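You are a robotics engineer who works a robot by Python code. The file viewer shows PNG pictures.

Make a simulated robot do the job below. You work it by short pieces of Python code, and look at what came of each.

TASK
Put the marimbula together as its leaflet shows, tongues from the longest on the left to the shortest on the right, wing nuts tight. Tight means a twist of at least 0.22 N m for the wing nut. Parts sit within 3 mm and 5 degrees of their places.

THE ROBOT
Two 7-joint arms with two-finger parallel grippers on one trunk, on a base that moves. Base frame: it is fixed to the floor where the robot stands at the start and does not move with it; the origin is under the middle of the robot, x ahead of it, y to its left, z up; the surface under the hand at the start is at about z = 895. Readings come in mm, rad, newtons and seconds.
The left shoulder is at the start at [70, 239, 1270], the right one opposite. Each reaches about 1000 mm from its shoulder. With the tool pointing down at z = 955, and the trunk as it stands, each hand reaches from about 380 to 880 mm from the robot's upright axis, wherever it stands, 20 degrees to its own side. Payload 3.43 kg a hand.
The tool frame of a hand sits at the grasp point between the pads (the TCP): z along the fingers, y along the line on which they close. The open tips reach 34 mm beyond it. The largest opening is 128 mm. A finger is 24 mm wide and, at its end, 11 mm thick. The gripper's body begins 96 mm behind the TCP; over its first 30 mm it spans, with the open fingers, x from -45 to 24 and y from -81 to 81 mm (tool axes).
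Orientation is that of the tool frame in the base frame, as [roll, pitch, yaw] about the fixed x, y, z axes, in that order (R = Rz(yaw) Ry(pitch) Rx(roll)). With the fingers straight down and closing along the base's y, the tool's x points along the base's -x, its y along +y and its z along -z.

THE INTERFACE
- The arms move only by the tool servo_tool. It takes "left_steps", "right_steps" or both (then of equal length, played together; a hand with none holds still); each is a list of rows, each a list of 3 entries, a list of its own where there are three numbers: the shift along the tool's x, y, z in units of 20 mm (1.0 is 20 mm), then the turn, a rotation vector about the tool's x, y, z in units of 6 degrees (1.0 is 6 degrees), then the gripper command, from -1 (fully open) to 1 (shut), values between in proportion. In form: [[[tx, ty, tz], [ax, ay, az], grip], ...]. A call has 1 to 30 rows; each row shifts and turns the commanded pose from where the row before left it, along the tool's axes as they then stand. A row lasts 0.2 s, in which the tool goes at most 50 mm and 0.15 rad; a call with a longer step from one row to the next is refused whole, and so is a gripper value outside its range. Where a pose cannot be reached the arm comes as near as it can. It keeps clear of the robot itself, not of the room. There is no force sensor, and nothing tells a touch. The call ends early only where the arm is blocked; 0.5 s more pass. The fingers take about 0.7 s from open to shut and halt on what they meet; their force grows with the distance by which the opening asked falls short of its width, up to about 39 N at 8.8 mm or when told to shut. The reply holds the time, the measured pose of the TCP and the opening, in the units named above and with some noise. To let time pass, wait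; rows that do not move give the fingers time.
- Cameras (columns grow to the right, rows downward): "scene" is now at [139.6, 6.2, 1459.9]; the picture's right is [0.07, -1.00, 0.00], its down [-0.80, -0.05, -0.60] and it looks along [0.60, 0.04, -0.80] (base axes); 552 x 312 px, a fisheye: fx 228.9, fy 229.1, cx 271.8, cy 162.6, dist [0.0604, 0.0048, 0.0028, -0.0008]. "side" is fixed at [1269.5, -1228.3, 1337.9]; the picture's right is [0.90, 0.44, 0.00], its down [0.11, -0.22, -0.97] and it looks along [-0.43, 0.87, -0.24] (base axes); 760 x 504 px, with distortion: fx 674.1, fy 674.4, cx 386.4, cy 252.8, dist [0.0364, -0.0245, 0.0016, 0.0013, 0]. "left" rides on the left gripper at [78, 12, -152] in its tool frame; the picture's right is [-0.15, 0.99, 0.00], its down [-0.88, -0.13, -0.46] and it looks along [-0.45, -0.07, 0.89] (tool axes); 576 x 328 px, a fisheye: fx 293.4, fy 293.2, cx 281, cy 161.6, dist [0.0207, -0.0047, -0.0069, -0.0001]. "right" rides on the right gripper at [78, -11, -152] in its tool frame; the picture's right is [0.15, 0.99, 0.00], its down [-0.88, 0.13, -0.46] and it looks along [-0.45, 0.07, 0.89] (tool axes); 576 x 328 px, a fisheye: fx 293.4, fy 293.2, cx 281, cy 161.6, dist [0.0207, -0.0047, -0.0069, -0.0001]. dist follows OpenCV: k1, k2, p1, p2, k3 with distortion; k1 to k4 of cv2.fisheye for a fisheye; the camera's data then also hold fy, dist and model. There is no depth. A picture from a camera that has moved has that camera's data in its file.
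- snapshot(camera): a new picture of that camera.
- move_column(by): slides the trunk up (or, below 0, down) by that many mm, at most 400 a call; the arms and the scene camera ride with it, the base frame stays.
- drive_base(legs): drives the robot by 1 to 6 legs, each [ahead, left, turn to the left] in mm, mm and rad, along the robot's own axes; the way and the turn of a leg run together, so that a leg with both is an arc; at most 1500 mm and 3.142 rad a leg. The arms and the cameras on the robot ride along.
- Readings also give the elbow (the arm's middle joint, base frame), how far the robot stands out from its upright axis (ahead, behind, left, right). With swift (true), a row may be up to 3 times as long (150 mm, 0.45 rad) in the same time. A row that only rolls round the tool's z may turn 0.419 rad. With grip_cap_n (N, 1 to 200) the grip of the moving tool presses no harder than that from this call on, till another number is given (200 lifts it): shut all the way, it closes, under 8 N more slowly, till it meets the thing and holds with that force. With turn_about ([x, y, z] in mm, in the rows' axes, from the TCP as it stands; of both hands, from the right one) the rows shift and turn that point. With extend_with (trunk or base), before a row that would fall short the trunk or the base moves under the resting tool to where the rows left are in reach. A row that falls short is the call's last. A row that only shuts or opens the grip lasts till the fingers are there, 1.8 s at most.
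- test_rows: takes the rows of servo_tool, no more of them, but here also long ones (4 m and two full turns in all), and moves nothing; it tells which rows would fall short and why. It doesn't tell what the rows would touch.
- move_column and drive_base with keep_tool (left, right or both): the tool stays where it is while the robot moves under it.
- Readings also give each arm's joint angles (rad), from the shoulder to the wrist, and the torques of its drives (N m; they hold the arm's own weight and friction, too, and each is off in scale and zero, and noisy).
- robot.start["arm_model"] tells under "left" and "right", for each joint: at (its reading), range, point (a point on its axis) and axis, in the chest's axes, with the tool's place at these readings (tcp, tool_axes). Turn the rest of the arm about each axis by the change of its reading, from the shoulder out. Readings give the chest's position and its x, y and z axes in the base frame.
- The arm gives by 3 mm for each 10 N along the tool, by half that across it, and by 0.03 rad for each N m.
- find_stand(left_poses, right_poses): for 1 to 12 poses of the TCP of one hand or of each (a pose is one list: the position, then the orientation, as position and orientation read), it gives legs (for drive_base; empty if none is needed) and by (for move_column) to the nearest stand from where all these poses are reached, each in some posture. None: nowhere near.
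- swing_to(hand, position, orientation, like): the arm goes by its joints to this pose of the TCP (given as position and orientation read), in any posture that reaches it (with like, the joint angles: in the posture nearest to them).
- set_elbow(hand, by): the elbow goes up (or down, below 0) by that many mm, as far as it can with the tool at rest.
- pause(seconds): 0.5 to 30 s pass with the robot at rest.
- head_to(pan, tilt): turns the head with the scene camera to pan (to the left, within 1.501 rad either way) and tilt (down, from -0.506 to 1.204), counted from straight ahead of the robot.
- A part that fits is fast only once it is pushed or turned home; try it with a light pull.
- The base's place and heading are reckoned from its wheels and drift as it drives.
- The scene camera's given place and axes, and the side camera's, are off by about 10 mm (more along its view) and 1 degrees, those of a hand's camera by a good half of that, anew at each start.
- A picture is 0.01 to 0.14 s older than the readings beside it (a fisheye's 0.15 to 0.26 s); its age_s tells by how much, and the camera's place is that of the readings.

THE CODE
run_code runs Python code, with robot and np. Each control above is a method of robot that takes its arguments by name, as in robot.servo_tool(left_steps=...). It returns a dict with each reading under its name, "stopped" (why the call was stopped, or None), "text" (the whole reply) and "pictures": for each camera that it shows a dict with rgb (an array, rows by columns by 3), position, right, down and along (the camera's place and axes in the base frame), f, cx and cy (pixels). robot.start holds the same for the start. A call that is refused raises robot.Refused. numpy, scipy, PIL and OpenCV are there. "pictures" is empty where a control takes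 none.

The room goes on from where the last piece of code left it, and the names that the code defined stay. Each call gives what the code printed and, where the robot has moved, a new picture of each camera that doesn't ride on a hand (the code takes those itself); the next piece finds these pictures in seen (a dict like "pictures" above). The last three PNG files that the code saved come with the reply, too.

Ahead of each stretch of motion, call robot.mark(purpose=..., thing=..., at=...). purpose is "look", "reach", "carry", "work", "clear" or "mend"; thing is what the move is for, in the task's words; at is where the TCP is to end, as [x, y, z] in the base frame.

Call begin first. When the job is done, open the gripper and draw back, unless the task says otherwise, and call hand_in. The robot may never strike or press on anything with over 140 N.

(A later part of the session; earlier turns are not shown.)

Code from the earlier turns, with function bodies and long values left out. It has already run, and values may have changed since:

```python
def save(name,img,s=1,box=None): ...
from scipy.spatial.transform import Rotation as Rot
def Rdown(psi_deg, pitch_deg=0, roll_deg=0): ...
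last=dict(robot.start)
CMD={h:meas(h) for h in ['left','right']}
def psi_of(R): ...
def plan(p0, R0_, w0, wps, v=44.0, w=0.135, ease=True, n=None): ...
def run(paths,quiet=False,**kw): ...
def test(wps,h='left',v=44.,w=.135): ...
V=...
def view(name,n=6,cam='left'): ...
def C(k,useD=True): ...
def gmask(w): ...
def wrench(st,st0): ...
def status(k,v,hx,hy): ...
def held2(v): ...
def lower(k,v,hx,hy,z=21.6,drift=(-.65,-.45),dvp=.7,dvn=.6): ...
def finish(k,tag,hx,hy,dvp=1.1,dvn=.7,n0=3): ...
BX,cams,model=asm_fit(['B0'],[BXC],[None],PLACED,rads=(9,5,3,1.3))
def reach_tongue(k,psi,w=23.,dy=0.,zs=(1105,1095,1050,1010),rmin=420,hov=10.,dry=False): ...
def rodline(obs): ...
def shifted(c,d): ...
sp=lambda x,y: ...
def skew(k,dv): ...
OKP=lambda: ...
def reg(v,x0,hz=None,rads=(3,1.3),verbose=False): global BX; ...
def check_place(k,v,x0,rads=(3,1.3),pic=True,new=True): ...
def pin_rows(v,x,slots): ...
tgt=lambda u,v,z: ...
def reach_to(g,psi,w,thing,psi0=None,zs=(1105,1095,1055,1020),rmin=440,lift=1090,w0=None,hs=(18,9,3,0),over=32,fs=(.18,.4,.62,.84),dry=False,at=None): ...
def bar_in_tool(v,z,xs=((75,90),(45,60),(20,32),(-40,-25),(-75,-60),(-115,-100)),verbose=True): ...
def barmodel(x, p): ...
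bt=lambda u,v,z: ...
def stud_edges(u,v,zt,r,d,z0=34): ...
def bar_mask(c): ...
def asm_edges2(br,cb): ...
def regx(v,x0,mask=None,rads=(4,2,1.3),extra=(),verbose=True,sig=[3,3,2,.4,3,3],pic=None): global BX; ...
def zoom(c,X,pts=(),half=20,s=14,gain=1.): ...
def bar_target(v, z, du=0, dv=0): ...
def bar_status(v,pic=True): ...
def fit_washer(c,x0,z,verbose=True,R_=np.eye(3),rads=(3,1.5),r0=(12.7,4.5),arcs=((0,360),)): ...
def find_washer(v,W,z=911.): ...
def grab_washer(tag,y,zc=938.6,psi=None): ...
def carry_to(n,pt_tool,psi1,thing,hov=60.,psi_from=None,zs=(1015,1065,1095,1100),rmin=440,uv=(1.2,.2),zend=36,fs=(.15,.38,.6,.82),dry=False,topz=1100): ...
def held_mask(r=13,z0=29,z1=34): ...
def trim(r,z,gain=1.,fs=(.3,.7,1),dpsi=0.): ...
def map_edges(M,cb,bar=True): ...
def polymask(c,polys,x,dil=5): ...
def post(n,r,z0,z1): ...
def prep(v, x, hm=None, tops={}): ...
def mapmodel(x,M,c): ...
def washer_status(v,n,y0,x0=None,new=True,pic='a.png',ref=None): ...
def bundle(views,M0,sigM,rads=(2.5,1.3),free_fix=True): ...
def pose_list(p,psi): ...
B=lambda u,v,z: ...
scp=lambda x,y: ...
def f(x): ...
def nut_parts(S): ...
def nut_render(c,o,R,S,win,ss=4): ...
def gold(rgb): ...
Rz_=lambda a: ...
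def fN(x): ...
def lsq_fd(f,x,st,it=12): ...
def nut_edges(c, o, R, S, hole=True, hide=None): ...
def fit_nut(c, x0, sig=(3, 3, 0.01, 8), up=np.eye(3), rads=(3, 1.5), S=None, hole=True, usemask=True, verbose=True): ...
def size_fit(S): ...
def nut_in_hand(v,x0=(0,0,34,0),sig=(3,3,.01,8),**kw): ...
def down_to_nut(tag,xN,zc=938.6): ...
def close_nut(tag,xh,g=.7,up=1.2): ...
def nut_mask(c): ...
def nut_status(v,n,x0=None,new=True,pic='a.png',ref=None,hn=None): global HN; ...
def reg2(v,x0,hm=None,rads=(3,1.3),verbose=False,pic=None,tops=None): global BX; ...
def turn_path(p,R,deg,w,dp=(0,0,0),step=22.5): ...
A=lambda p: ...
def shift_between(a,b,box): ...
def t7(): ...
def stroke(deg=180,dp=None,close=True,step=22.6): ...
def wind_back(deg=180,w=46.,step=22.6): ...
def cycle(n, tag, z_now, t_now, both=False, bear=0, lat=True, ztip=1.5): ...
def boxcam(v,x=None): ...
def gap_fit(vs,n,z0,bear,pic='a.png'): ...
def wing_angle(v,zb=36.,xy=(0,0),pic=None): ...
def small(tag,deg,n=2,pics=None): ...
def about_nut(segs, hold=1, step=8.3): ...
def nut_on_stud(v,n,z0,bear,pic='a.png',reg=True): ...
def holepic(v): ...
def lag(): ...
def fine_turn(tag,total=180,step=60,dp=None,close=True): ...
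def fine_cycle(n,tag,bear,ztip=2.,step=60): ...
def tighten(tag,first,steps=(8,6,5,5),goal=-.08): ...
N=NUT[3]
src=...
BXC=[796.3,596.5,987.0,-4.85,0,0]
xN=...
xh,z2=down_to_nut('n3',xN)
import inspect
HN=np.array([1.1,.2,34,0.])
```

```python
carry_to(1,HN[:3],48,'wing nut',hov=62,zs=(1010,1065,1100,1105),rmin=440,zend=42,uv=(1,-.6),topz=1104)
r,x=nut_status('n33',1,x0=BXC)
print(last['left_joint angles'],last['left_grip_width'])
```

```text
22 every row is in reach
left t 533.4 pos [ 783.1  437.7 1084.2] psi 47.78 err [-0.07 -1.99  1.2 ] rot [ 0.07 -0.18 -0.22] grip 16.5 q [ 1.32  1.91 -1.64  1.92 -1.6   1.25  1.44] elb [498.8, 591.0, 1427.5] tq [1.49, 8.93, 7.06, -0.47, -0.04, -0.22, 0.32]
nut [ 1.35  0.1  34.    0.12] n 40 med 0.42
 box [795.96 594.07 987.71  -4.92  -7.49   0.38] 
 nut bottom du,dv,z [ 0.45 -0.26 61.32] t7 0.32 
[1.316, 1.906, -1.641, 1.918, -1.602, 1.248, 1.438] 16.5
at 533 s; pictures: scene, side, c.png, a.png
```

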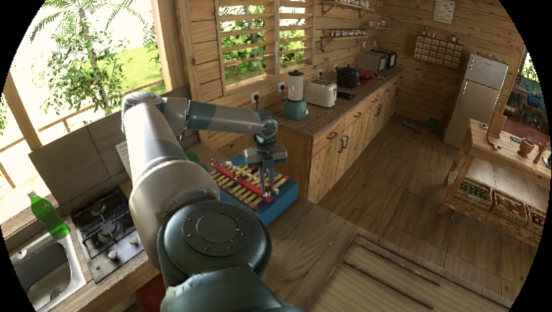

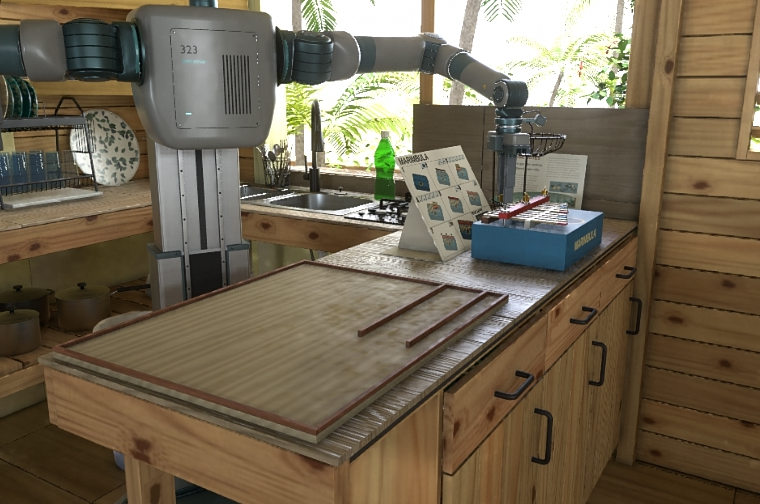

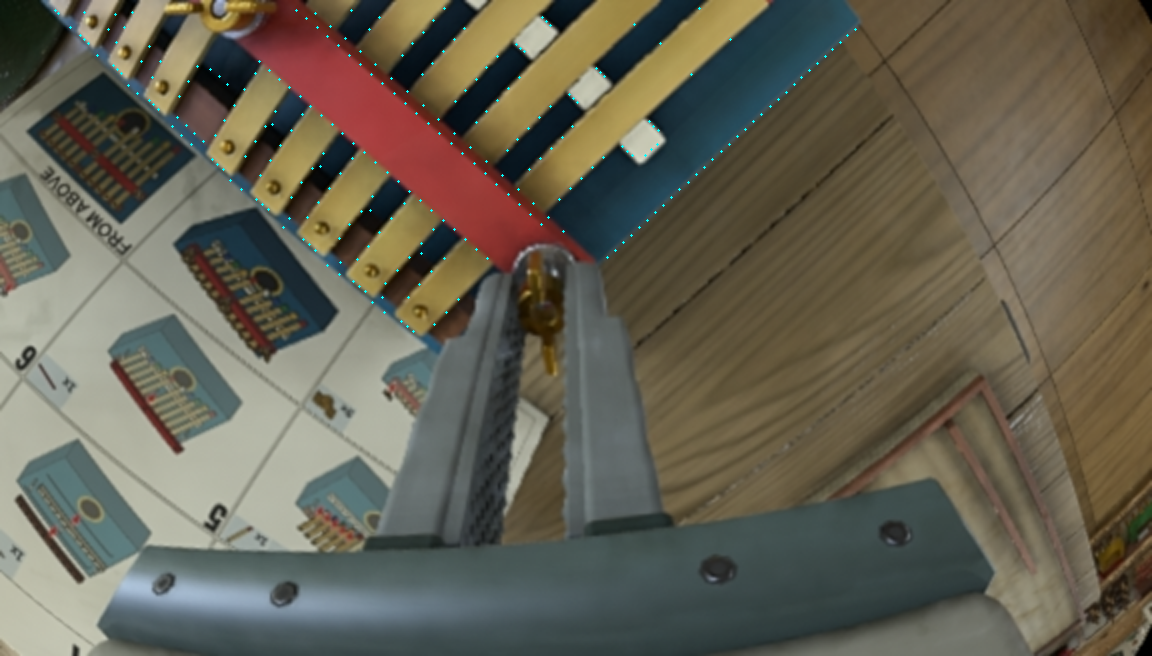

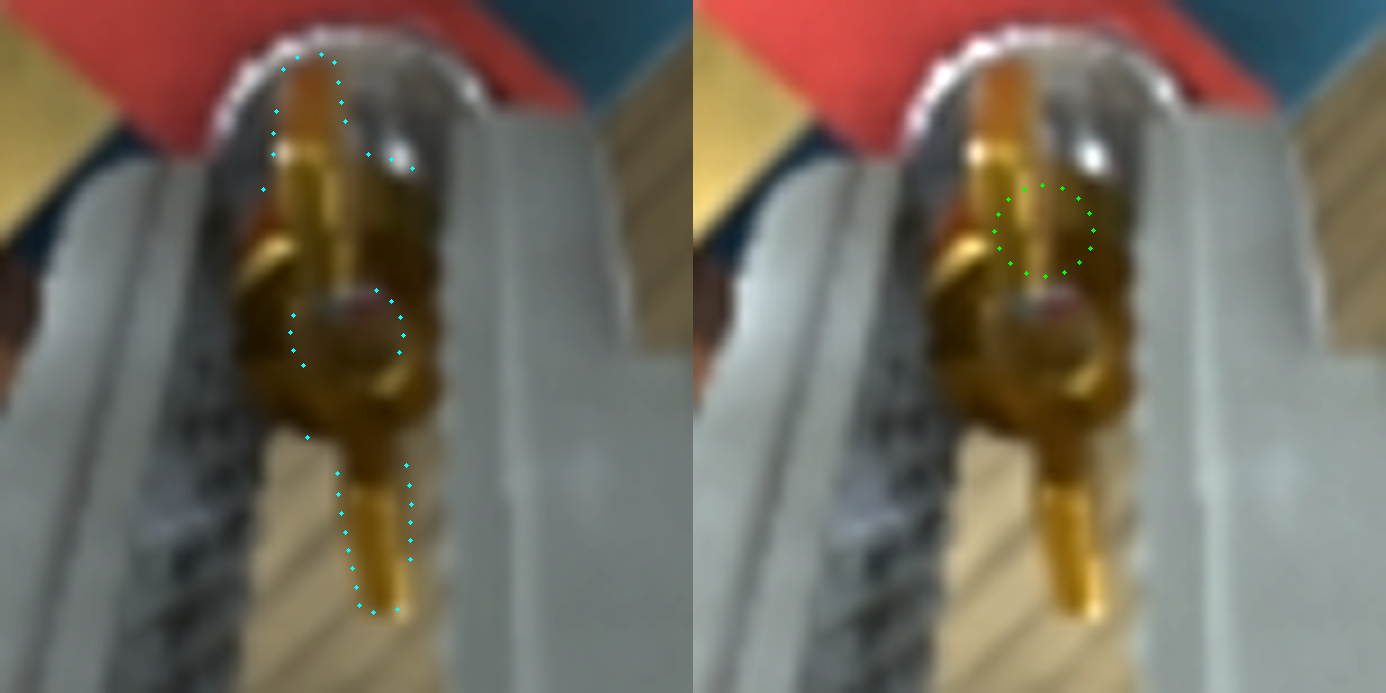

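```python
HN=np.array([1.25,.15,34,0.])
r2=r.copy();r2[1]+=.4
trim(r2,56.0,gain=.65,fs=(.3,.7,1,1)); r,x=nut_status('n34',1,ref='n33')
```

```text
left t 534.5 pos [ 782.9  436.5 1079.4] psi 47.78 err [-0.03 -2.56  1.45] rot [ 0.05 -0.11 -0.17] grip 16.5 q [ 1.31  1.9  -1.65  1.92 -1.61  1.23  1.44] elb [499.4, 590.9, 1426.8] tq [1.94, 7.04, 7.37, -0.78, 0.17, -0.16, 0.32]
nut [ 1.53  0.25 34.   -0.37] n 40 med 0.44
 box [796.52 594.94 987.72  -4.93  -5.43  -0.92] 
 nut bottom du,dv,z [ 0.05 -2.08 56.83] t7 0.32 ('F', array([ 2.37, -0.65,  0.38,  0.01,  0.71,  0.  ]))
at 534 s; pictures: scene, side, a.png
```

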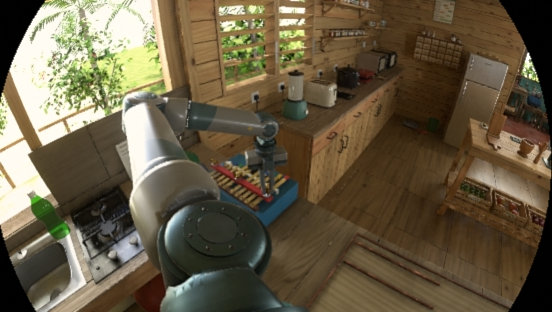

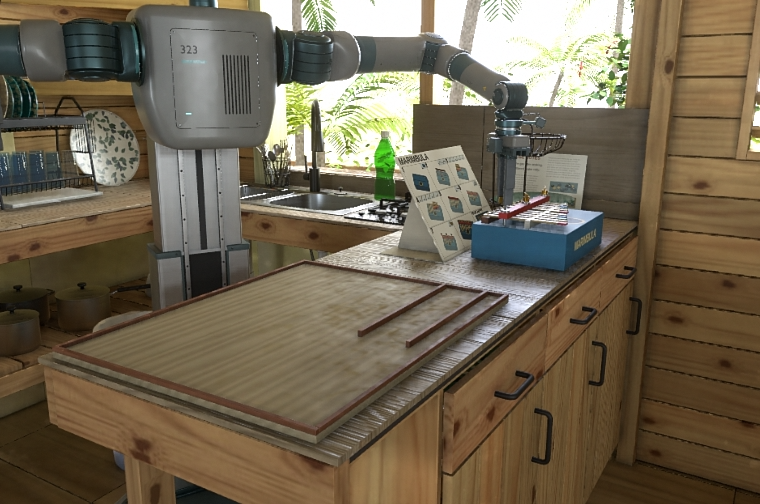

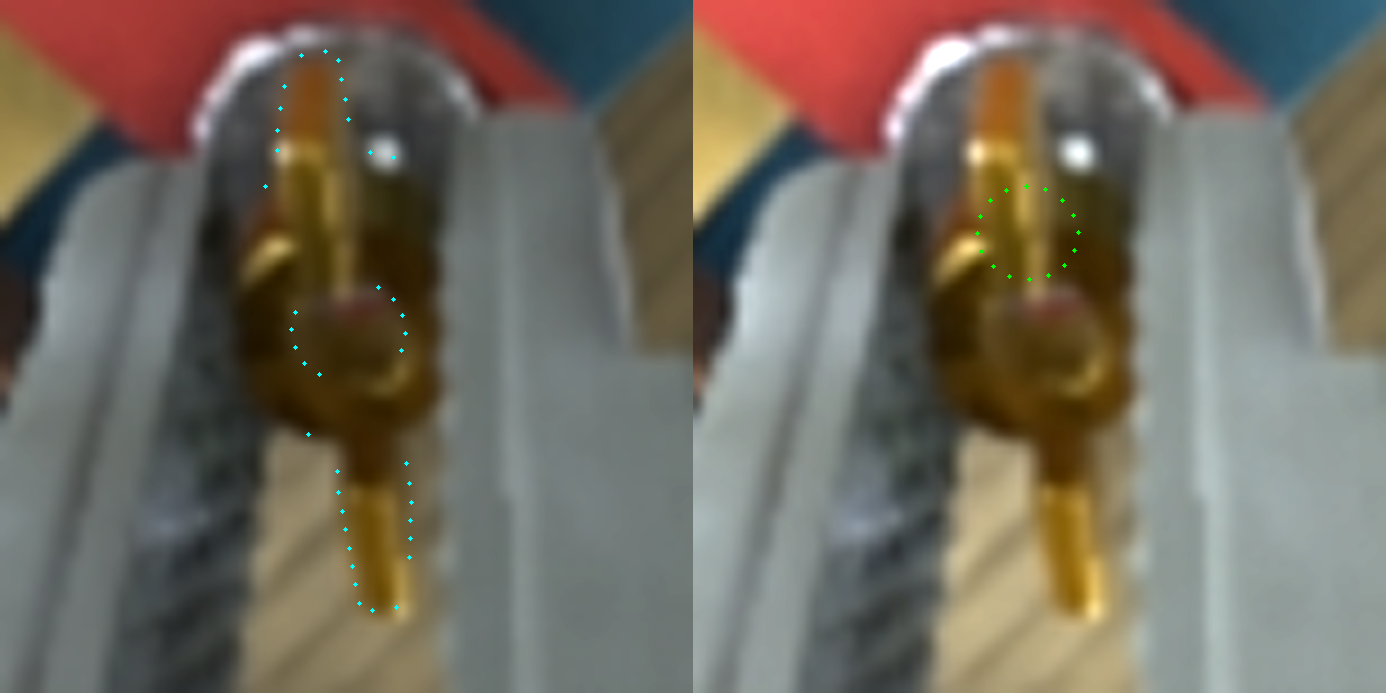

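```python
p,R=CMD['left']
robot.mark(purpose='work',thing='wing nut',at=[round(float(a),1) for a in p+[0,1,-7]])
about_nut([(0,(0,1.3,-1.2),2),(30,(0,0,-5.6),4)]); r,x=nut_status('n35',1,ref='n33')
```

```text
left t 536.4 pos [ 783.1  439.1 1072.3] psi 17.88 err [ 0.34 -1.84  1.15] rot [ 0.03  0.39 -0.08] grip 16.5 q [ 1.31  1.89 -1.67  1.9  -1.6   1.22  0.91] elb [503.3, 589.5, 1425.8] tq [0.94, 9.01, 7.61, -0.09, 0.04, 0.21, 0.35]
nut [ 1.11  0.22 34.   -0.87] n 43 med 0.30
 box [797.2  594.72 988.3   -5.4   -5.09   4.77] 
 nut bottom du,dv,z [ 0.35  0.17 49.21] t7 0.35 ('F', array([-1.4 , -0.47,  2.92,  0.29,  0.07,  0.02]))
at 536 s; pictures: scene, side, a.png
```

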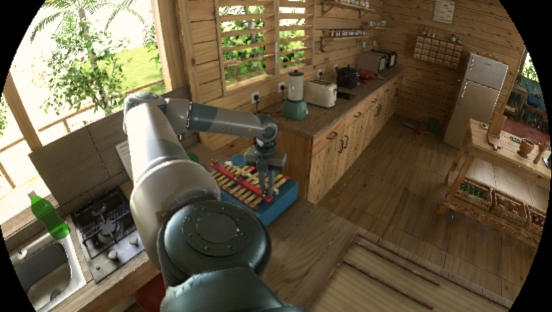

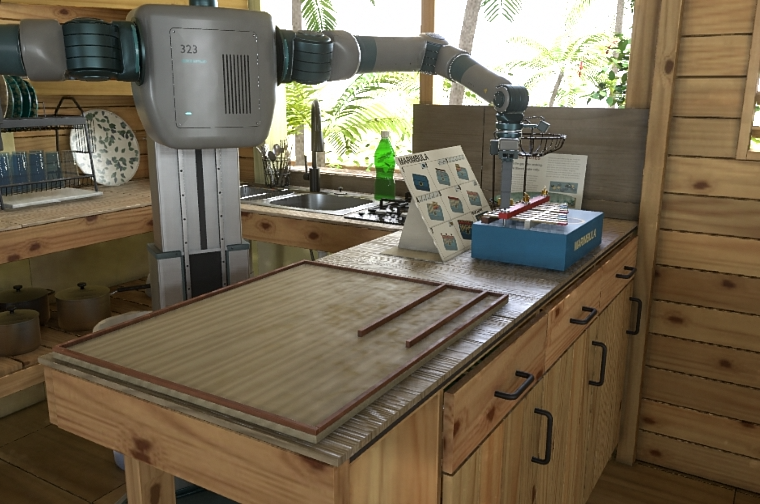

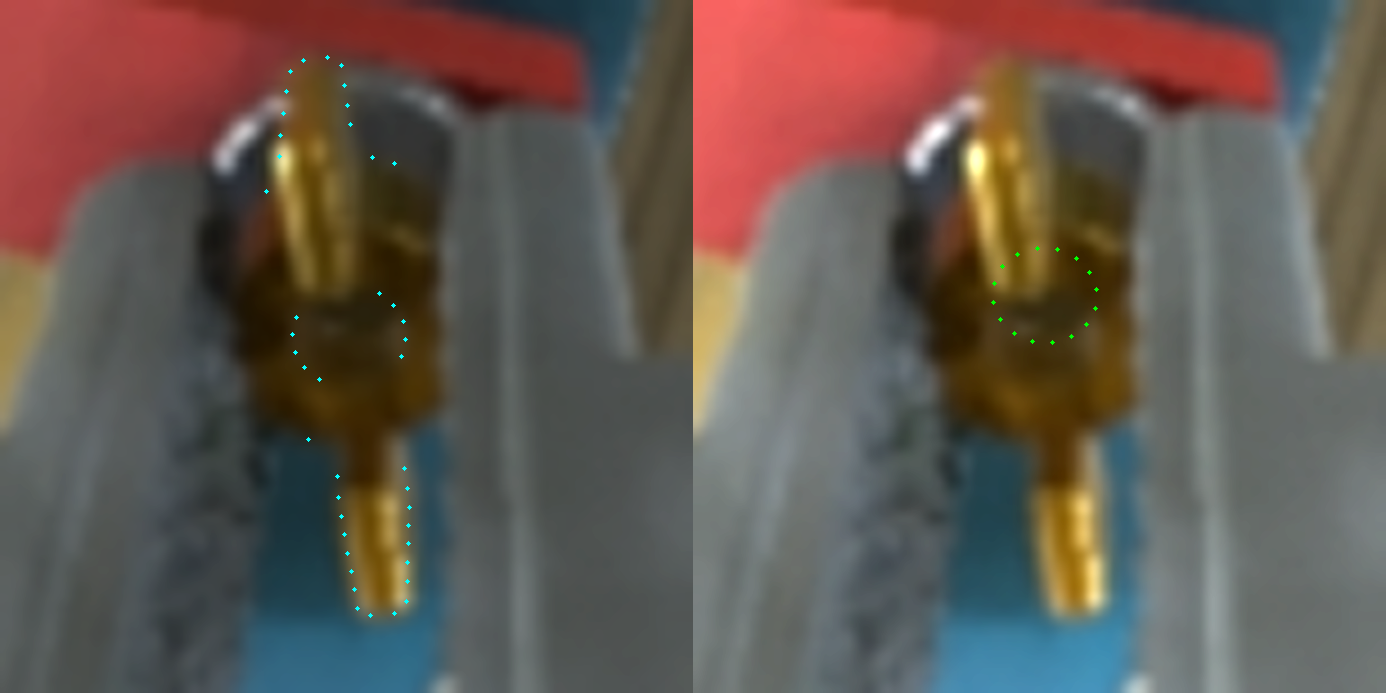

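```python
p,R=CMD['left']
robot.mark(purpose='work',thing='wing nut',at=[round(float(a),1) for a in p+[0,0,-4]])
about_nut([(16,(0,0,-4.2),3),(164,(0,0,0),1)],hold=0)
view('n36',n=6);st=V['n36']['state'];print(wrench(st,V['n35']['state']),st['left_joint torques'][6])
c=C('n36');save('a.png',zoom(c,c['tcp']+c['Rt']@[0,0,22],half=38,s=9,gain=1.5))
```

```text
left t 541.6 pos [ 784.2  440.7 1069.8] psi -162.09 err [-1.03 -0.72  2.85] rot [ 0.07  0.28 -0.05] grip 16.5 q [ 1.29  1.89 -1.67  1.89 -1.6   1.2  -2.24] elb [508.7, 585.9, 1430.7] tq [0.46, 9.85, 5.71, -1.25, 0.06, 0.46, 0.3]
[ 0.42  3.21 -4.09 -0.63  0.31 -0.04] 0.3
at 542 s; pictures: scene, side, a.png
```

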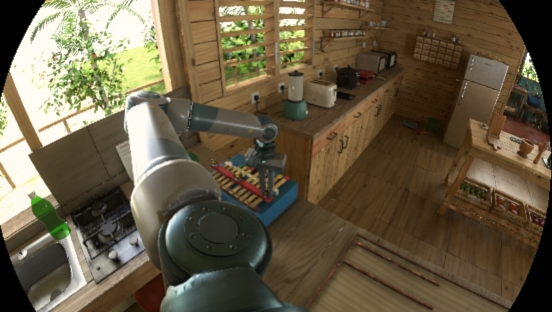

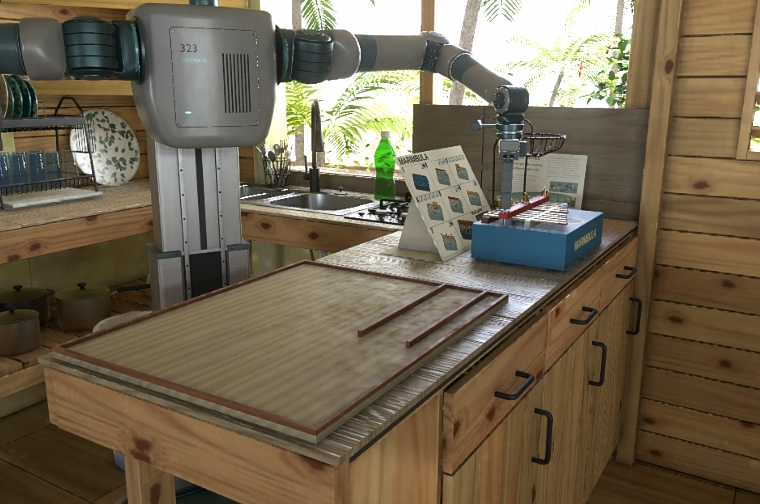

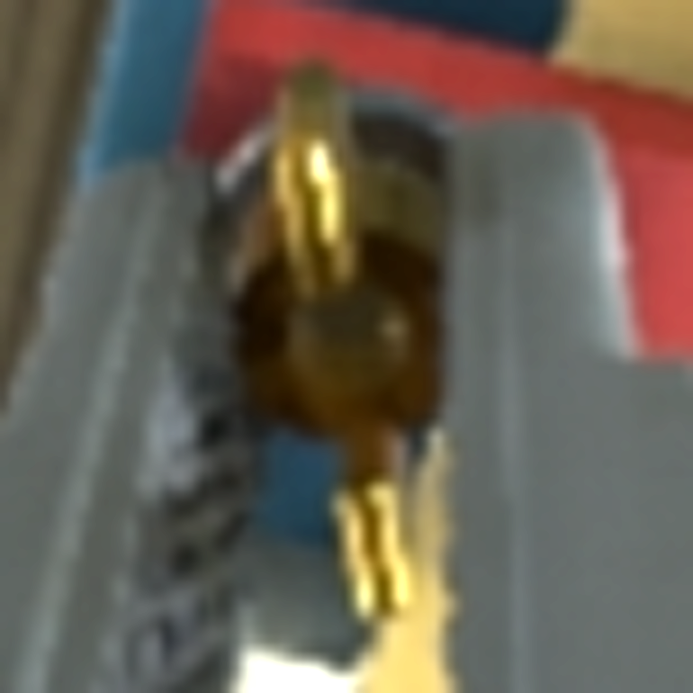

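```python
p,R=CMD['left'];c_=p+R@HN[:3];p1=np.r_[c_[:2],p[2]+3.]
robot.mark(purpose='work',thing='wing nut',at=[round(float(a),1) for a in p1])
a=[(p,R,46.)]+turn_path(p,R,8,46.,p1-p,step=8.4);b=turn_path(a[-1][0],a[-1][1],172,46.,step=21.6);run({'left':a+b+[b[-1]]})
bear=23
view('n3a',n=8);BX[3]=-5;xo,t=nut_on_stud('n3a',1,47.5,bear);HIST=[xo[2]]
```

```text
left t 544.9 pos [ 784.6  440.3 1070.7] psi 18.11 err [ 0.57 -0.89  0.75] rot [-0.08  0.35  0.15] grip 46.3 q [ 1.32  1.89 -1.69  1.89 -1.61  1.21  0.91] elb [504.3, 589.0, 1429.1] tq [1.46, 6.82, 7.11, -0.07, 0.06, 0.0, 0.31]
 nut side -0.39 z 46.83 bearing 22.7 | tips du,dv,z [ 0.62  0.16 47.9 ] hand bearing 22.7
at 545 s; pictures: scene, side, a.png
```

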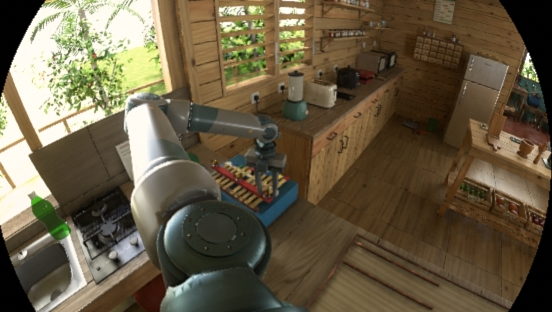

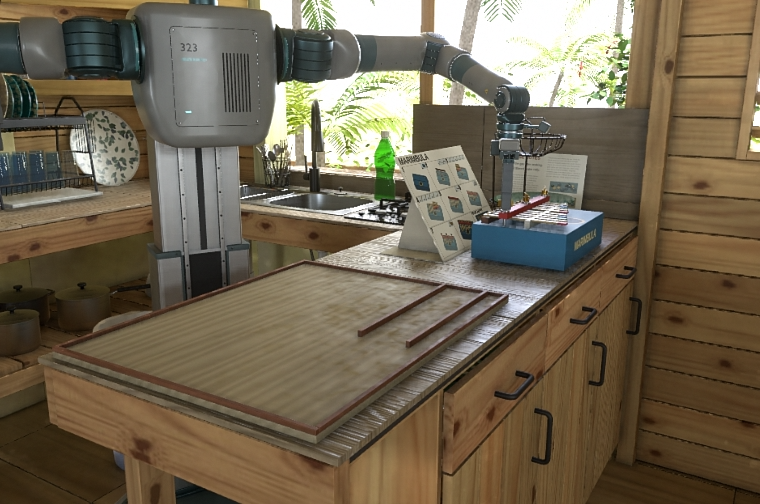

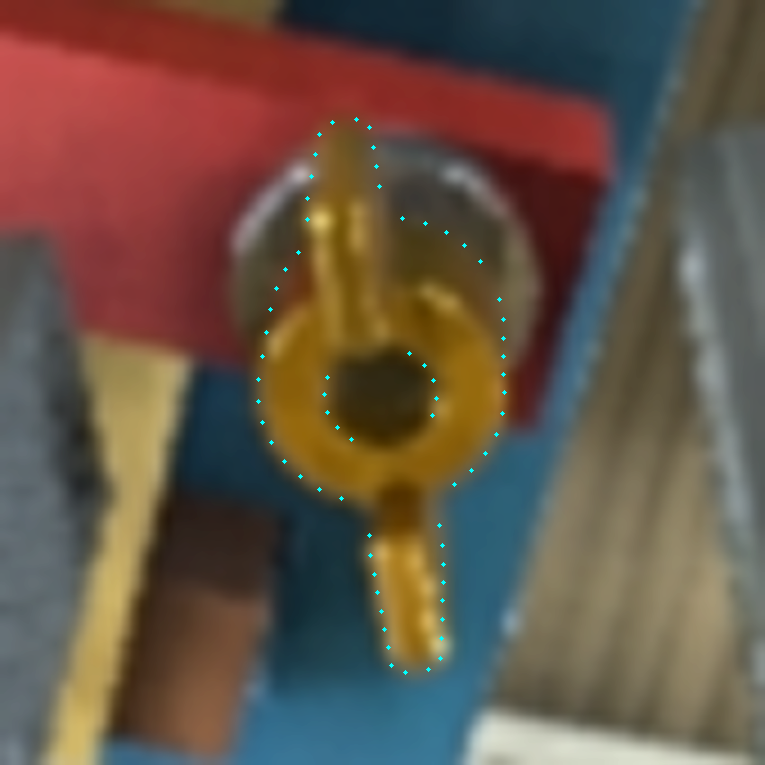

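```python
p,R=CMD['left']
robot.mark(purpose='work',thing='wing nut',at=[round(float(a),1) for a in p+[0,0,-3]])
for i in range(5):
    xo,t,T,v=cycle(1,'n3',xo[2],t,bear=bear,ztip=2.);HIST.append(xo[2])
    if T<.12 or abs(xo[3]-bear)>6 or xo[2]<43.5: break
print(np.round(HIST,2))
```

```text
left t 547.6 pos [ 782.9  438.8 1070.6] psi -162.20 err [-1.13 -2.39  0.65] rot [ 0.05  0.15 -0.16] grip 16.2 q [ 1.29  1.89 -1.66  1.9  -1.6   1.2  -2.24] elb [505.3, 588.2, 1431.0] tq [1.54, 9.75, 6.72, -2.76, -0.55, 0.14, 0.25]
left t 550.3 pos [ 783.4  439.9 1071. ] psi 17.93 err [-0.63 -1.29  1.05] rot [-0.21  0.37 -0.02] grip 46.5 q [ 1.32  1.89 -1.69  1.89 -1.6   1.22  0.9 ] elb [502.2, 591.0, 1424.9] tq [2.17, 8.04, 7.23, -1.11, -0.02, 0.01, 0.37]
 nut side -0.44 z 46.44 bearing 22.3 | tips du,dv,z [-0.07  0.41 48.26] hand bearing 22.3
== t7 0.25 z 46.44 bearing 22.3
left t 553.2 pos [ 783.1  439.7 1069.5] psi -162.03 err [-0.93 -1.49 -0.45] rot [-0.08  0.35  0.01] grip 16.4 q [ 1.31  1.89 -1.68  1.89 -1.6   1.2  -2.24] elb [505.7, 588.5, 1430.2] tq [1.59, 9.73, 9.26, -2.35, -0.69, 0.25, 0.32]
left t 556.0 pos [ 785.   441.1 1071.3] psi 18.05 err [ 0.97 -0.09  1.35] rot [-0.16  0.39  0.09] grip 46.5 q [ 1.33  1.89 -1.69  1.89 -1.61  1.22  0.9 ] elb [504.1, 586.8, 1424.8] tq [2.35, 6.68, 6.62, -0.19, -0.1, -0.02, 0.39]
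 nut side -0.31 z 45.46 bearing 23.0 | tips du,dv,z [ 0.64  1.05 47.76] hand bearing 22.5
== t7 0.32 z 45.46 bearing 23.0
left t 558.8 pos [ 783.   440.2 1070.8] psi -162.15 err [-0.99 -0.47  0.85] rot [-0.    0.5  -0.11] grip 16.3 q [ 1.32  1.89 -1.7   1.89 -1.61  1.21 -2.24] elb [505.6, 586.7, 1431.6] tq [4.54, 7.45, 10.16, -3.29, -0.73, -0.87, 0.34]
left t 561.5 pos [ 784.2  440.1 1070. ] psi 18.11 err [ 0.21 -0.57  0.05] rot [0.16 0.19 0.15] grip 46.1 q [ 1.34  1.89 -1.71  1.89 -1.62  1.22  0.91] elb [500.6, 587.4, 1423.1] tq [2.92, 5.78, 6.67, -1.53, 0.08, 0.13, 0.51]
 nut side -0.50 z 45.03 bearing 21.9 | tips du,dv,z [ 0.26  0.18 47.21] hand bearing 22.3
== t7 0.34 z 45.03 bearing 21.9
left t 564.5 pos [ 781.8  438.6 1068.6] psi -162.38 err [-2.19 -2.07 -1.35] rot [ 0.09  0.4  -0.33] grip 16.4 q [ 1.28  1.89 -1.66  1.9  -1.6   1.2  -2.24] elb [506.7, 588.2, 1427.9] tq [3.79, 9.19, 10.12, -2.16, -0.51, -0.72, 0.22]
left t 567.3 pos [ 783.8  439.9 1069.2] psi 17.99 err [-0.19 -0.77 -0.75] rot [-0.2   0.31  0.03] grip 46.3 q [ 1.34  1.89 -1.71  1.89 -1.61  1.22  0.9 ] elb [504.6, 590.0, 1427.1] tq [1.97, 7.88, 6.99, -0.27, -0.04, -0.19, 0.41]
 nut side -0.45 z 44.21 bearing 22.1 | tips du,dv,z [ 0.36  0.5  47.75] hand bearing 22.3
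== t7 0.22 z 44.21 bearing 22.1
left t 570.1 pos [ 782.8  438.4 1071. ] psi -162.38 err [-1.19 -2.26  2.12] rot [-0.06  0.3  -0.33] grip 16.2 q [ 1.29  1.89 -1.67  1.9  -1.6   1.2  -2.24] elb [506.0, 584.2, 1428.4] tq [2.94, 8.17, 9.51, -2.23, -0.35, -1.14, 0.31]
left t 572.8 pos [ 785.1  441.  1068.9] psi 17.93 err [1.11 0.34 0.02] rot [-0.2   0.31 -0.02] grip 46.2 q [ 1.33  1.89 -1.7   1.89 -1.61  1.21  0.9 ] elb [505.7, 586.0, 1425.4] tq [1.31, 8.29, 7.73, -0.99, -0.04, -0.12, 0.33]
 nut side -0.32 z 43.84 bearing 22.4 | tips du,dv,z [ 0.65  0.35 46.93] hand bearing 22.5
== t7 0.31 z 43.84 bearing 22.4
[46.83 46.44 45.46 45.03 44.21 43.84]
at 573 s; pictures: scene, side, a.png
```

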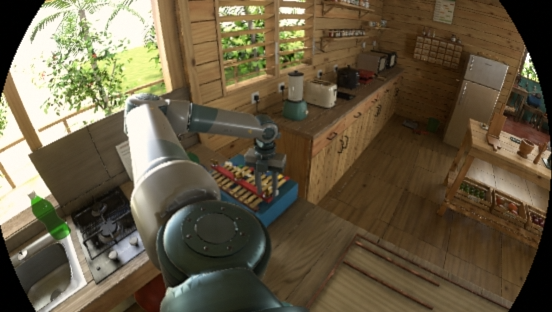

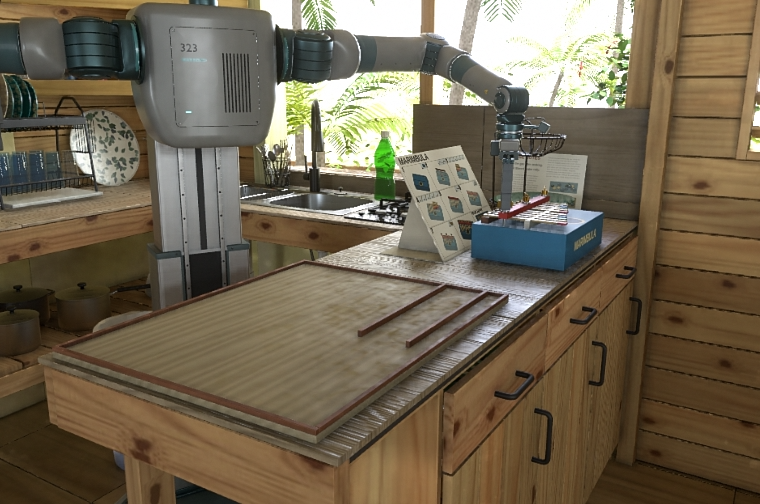

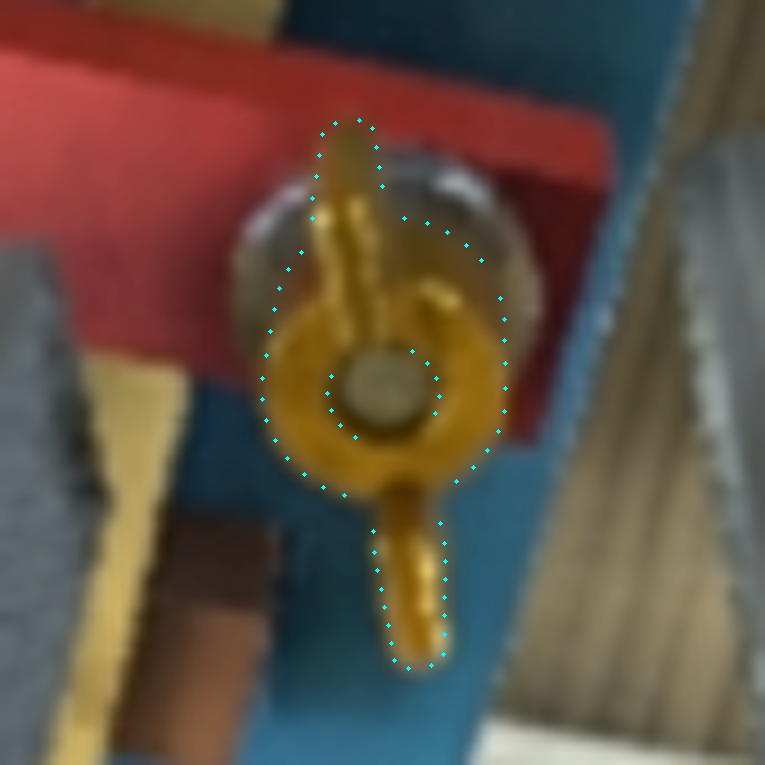

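```python
ok,done=fine_turn('n3',180,90,dp=np.array([0,0,-.7]));print(ok,done)
if ok:
    ok,done=fine_cycle(1,'n3',bear,step=60);print(ok,done,HIST)
```

```text
left t 575.1 pos [ 782.8  437.9 1067.9] psi -71.96 err [-1.19 -2.76 -0.28] rot [-0.19  0.23  0.08] grip 16.0 q [ 1.29  1.89 -1.67  1.89 -1.6   1.2  -0.67] elb [507.1, 587.3, 1424.5] tq [1.56, 7.95, 7.69, -2.2, -0.39, -0.36, 0.33]
== turned 90 t7 0.33 lag 0.08 wing -2.0 grip 16.0
left t 576.7 pos [ 783.2  438.7 1067.7] psi -162.09 err [-0.79 -1.96 -0.48] rot [-0.09  0.41 -0.05] grip 16.0 q [ 1.28  1.89 -1.66  1.89 -1.59  1.2  -2.24] elb [507.3, 588.8, 1424.8] tq [2.0, 8.36, 8.41, -1.62, -0.44, -0.98, 0.3]
== turned 180 t7 0.3 lag -0.05 wing -1.0 grip 16.0
True 180
left t 579.4 pos [ 783.4  439.9 1068. ] psi 17.88 err [-0.59 -0.76 -0.18] rot [-0.23  0.24 -0.08] grip 46.4 q [ 1.31  1.89 -1.68  1.89 -1.6   1.2   0.9 ] elb [504.0, 590.5, 1428.1] tq [2.0, 7.14, 7.97, -0.92, -0.01, -0.05, 0.49]
 nut side -0.41 z 43.29 bearing 23.1 | tips du,dv,z [ 0.31  0.62 45.89] hand bearing 22.3
left t 581.3 pos [ 783.5  438.7 1069.9] psi -42.34 err [-0.49 -1.96  1.72] rot [ 0.12  0.17 -0.3 ] grip 16.1 q [ 1.29  1.89 -1.67  1.89 -1.61  1.2  -0.14] elb [506.7, 586.9, 1429.2] tq [2.3, 9.82, 7.48, -2.3, -0.38, -0.18, 0.38]
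== turned 60 t7 0.38 lag -0.30 wing -1.0 grip 16.1
left t 582.7 pos [ 783.3  439.1 1067. ] psi -102.33 err [-0.69 -1.56 -1.18] rot [-0.03  0.28 -0.29] grip 16.1 q [ 1.27  1.89 -1.66  1.89 -1.6   1.19 -1.19] elb [505.7, 589.3, 1430.4] tq [2.33, 11.2, 9.65, -3.78, -0.87, -0.63, 0.3]
== turned 120 t7 0.3 lag -0.29 wing -2.0 grip 16.1
left t 584.0 pos [ 782.7  438.9 1068. ] psi -162.03 err [-1.29 -1.76 -0.18] rot [-0.09  0.59  0.01] grip 16.1 q [ 1.25  1.89 -1.65  1.89 -1.59  1.19 -2.24] elb [509.6, 587.2, 1430.6] tq [2.97, 10.54, 9.22, -2.01, -0.52, -0.36, 0.29]
== turned 180 t7 0.29 lag 0.01 wing 1.0 grip 16.1
True 180 [np.float64(46.829293460045825), np.float64(46.4392886469511), np.float64(45.4596711184011), np.float64(45.03040968909153), np.float64(44.21320107368981), np.float64(43.836937342950776), np.float64(43.291462289943475)]
at 584 s; pictures: scene, side, a.png, b.png
```

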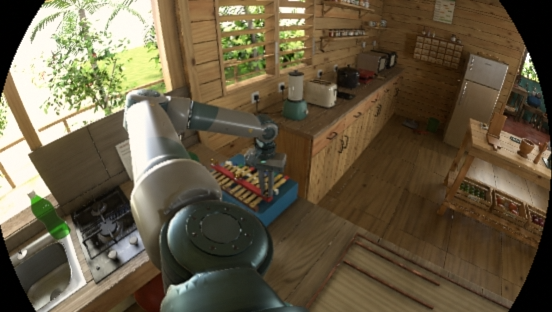

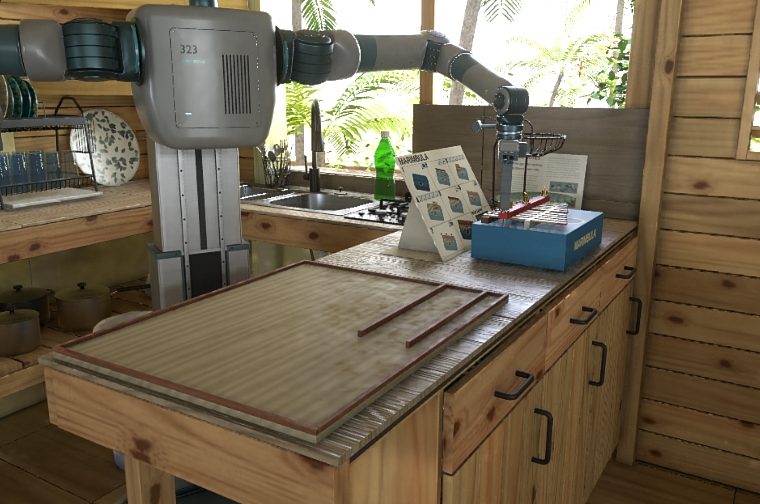

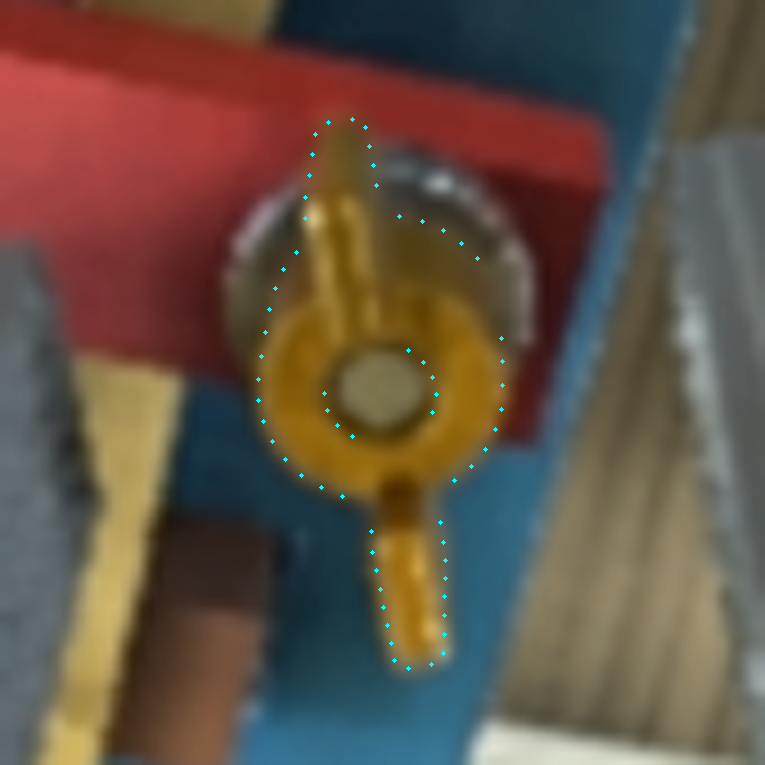

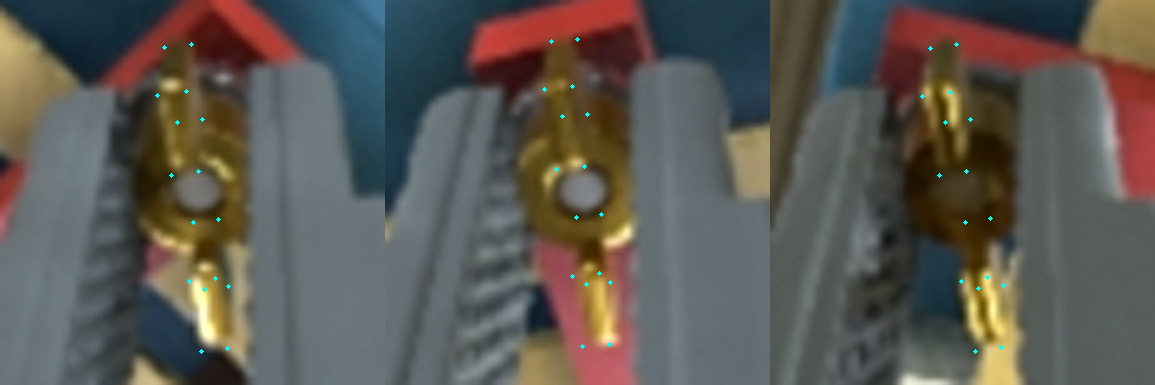

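```python
ok,done=fine_cycle(1,'n3',bear,step=45);print(ok,done,np.round(HIST,2))
```

```text
left t 586.8 pos [ 784.3  440.8 1068.8] psi 18.16 err [0.31 0.14 0.62] rot [-0.02  0.55  0.2 ] grip 46.2 q [ 1.35  1.89 -1.72  1.89 -1.61  1.22  0.9 ] elb [506.6, 586.8, 1422.8] tq [1.62, 7.48, 7.37, -0.53, -0.02, -0.11, 0.44]
 nut side -0.30 z 42.58 bearing 24.0 | tips du,dv,z [ 1.37  1.25 46.33] hand bearing 22.9
left t 588.7 pos [ 783.6  439.9 1067. ] psi -26.47 err [ 0.36 -0.19  0.04] rot [0.27 0.31 0.57] grip 16.8 q [ 1.32  1.89 -1.69  1.9  -1.61  1.21  0.14] elb [506.9, 590.7, 1427.7] tq [1.12, 5.24, 7.17, -0.48, 0.28, -0.25, 0.1]
== turned 45 t7 0.1 lag 0.57 wing 9.0 grip 16.8
False 45 [46.83 46.44 45.46 45.03 44.21 43.84 43.29 42.58]
at 589 s; pictures: scene, side, a.png, b.png
```

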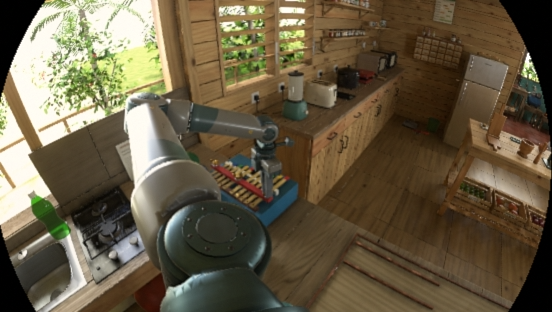

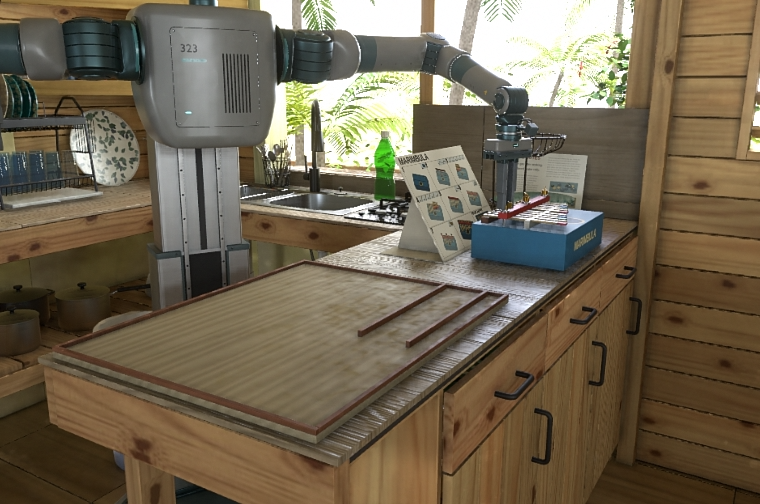

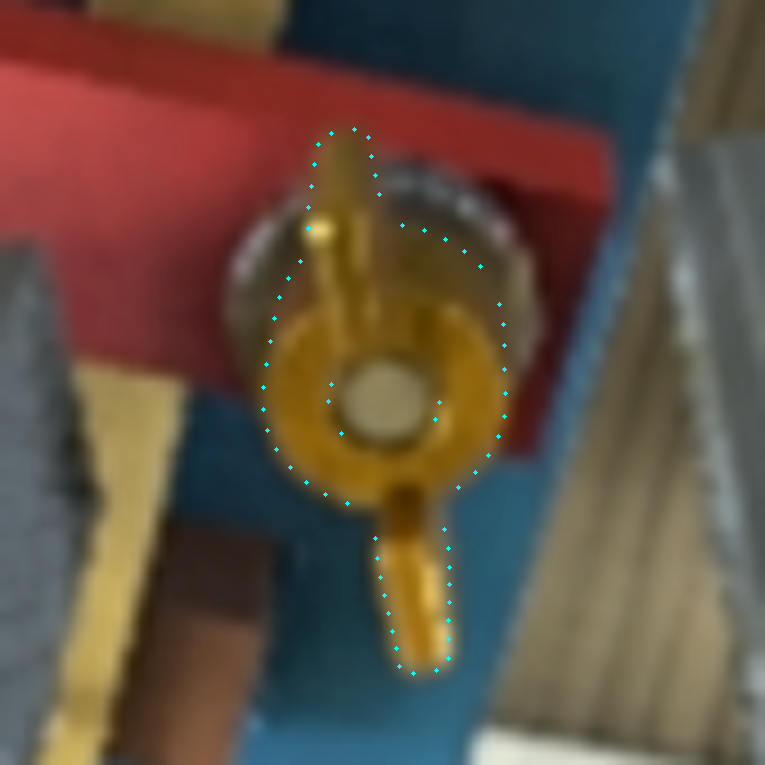

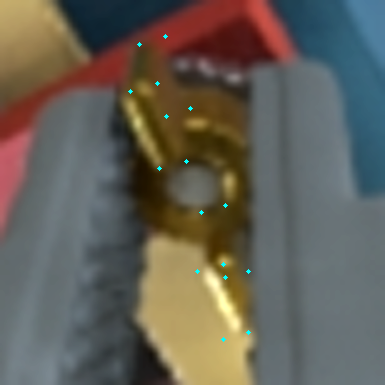

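```python
tighten('n3',18,steps=(7,6,5))
```

```text
left t 589.6 pos [ 783.8  439.7 1066.8] psi -44.06 err [ 0.56 -0.39 -0.16] rot [-0.04 -0.08  0.98] grip 16.7 q [ 1.29  1.89 -1.68  1.9  -1.61  1.19 -0.17] elb [501.8, 586.1, 1425.3] tq [0.24, 8.04, 6.02, -0.19, 0.2, -0.15, -0.08]
== +18 psi -45.0 t7 -0.08 lag 0.98 grip 16.7
left t 590.7 pos [ 783.8  439.7 1066.8] psi -51.28 err [ 0.56 -0.39 -0.16] rot [-0.2   0.11  0.76] grip 16.7 q [ 1.29  1.89 -1.67  1.9  -1.6   1.19 -0.3 ] elb [508.0, 587.9, 1431.2] tq [2.13, 7.72, 7.42, 0.52, 0.07, -0.54, -0.13]
== +7 psi -52.0 t7 -0.13 lag 0.76 grip 16.7
at 591 s; pictures: scene, side, a.png
```

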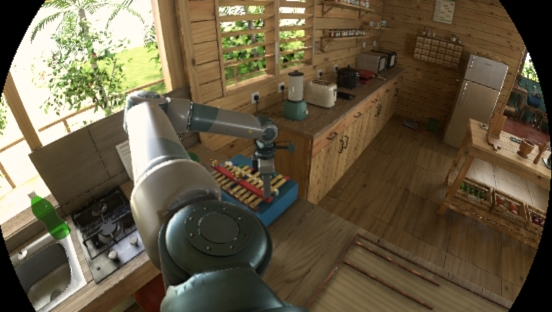

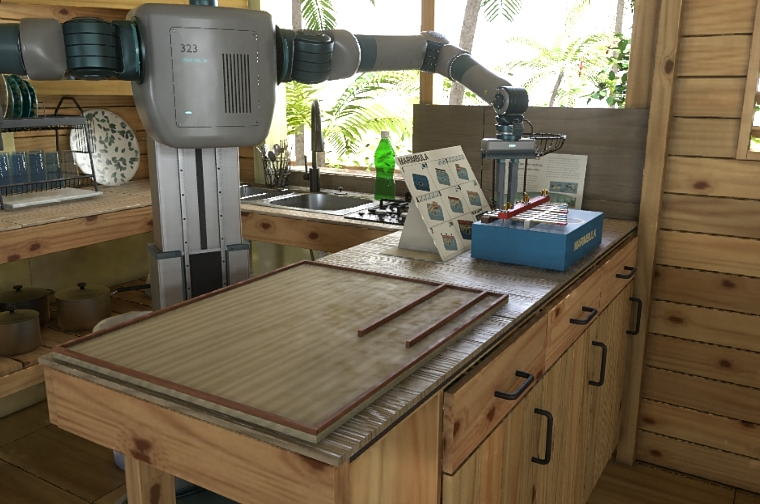

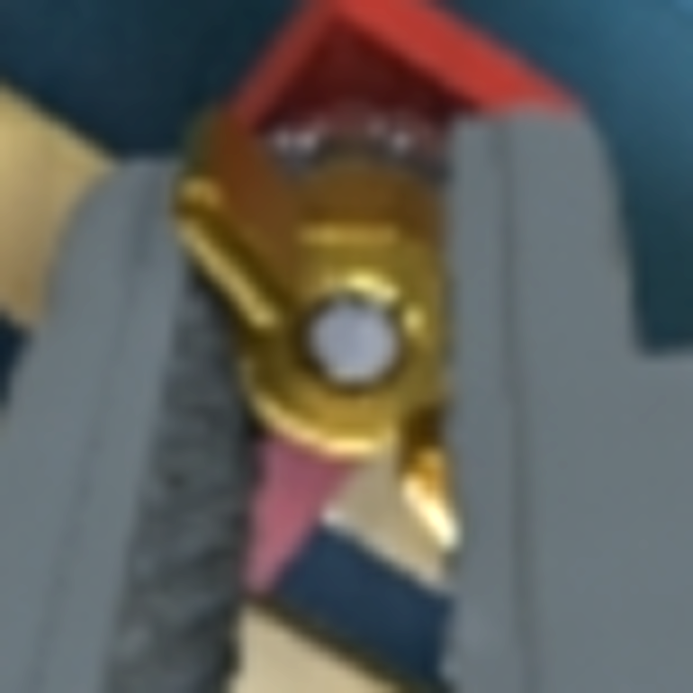

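```python
p,R=CMD['left']
R1=R@Rot.from_euler('z',-1,degrees=True).as_matrix()
q1=p+[0,0,42];q2=p+[8,-12,95]
robot.mark(purpose='clear',thing='wing nut',at=[round(float(a),1) for a in q2])
path=[(p,R1,46.)]+plan(p,R1,46.,[(q1,R1,46.),(q2,Rdown(-72),110.)],v=22)
for a in path: print(np.round(a[0]),round(psi_of(a[1]),1),round(a[2]))
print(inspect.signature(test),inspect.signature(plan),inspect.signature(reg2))
```

```text
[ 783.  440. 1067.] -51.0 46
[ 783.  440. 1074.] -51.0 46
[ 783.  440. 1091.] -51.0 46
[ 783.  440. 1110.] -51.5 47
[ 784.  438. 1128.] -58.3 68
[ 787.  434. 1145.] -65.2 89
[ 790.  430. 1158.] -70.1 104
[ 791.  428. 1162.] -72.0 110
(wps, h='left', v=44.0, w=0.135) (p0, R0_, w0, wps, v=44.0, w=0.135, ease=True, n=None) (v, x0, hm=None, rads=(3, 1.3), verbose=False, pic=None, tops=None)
at 591 s; pictures: none, as the robot has not moved
```

```python
run({'left':path+[path[-1]]})
view('fin1',n=10)
c=reg2('fin1',BXC,None,rads=(5,3,1.3),pic='c.png',verbose=True)
import cv2
im=V['fin1']['rgb'];save('a.png',cv2.resize(np.clip(np.asarray(im,float)*1.15,0,255).astype(np.uint8),None,fx=2.6,fy=2.6,interpolation=cv2.INTER_CUBIC))
print(BX)
```

```text
left t 592.7 pos [ 791.1  425.9 1163. ] psi -71.68 err [-0.14 -2.19  1.04] rot [ 0.01 -0.03  0.32] grip 110.2 q [ 1.36  1.91 -1.45  1.93 -1.53  1.47 -0.64] elb [497.7, 591.4, 1431.0] tq [1.64, 6.04, 8.37, -0.28, 0.15, 0.1, 0.27]
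fit [796.17 595.3  988.97  -5.24  -3.21   0.01] 
 sd [0.06 0.1  0.13 0.03 1.02 1.03] med [(288, 0.17)]
fit [796.17 595.29 988.98  -5.24  -3.22   0.01] 
 sd [0.06 0.1  0.13 0.03 1.03 1.03] med [(287, 0.16)]
[796.17 595.29 988.98  -5.24  -3.22   0.01]
at 593 s; pictures: scene, side, c.png, a.png
```

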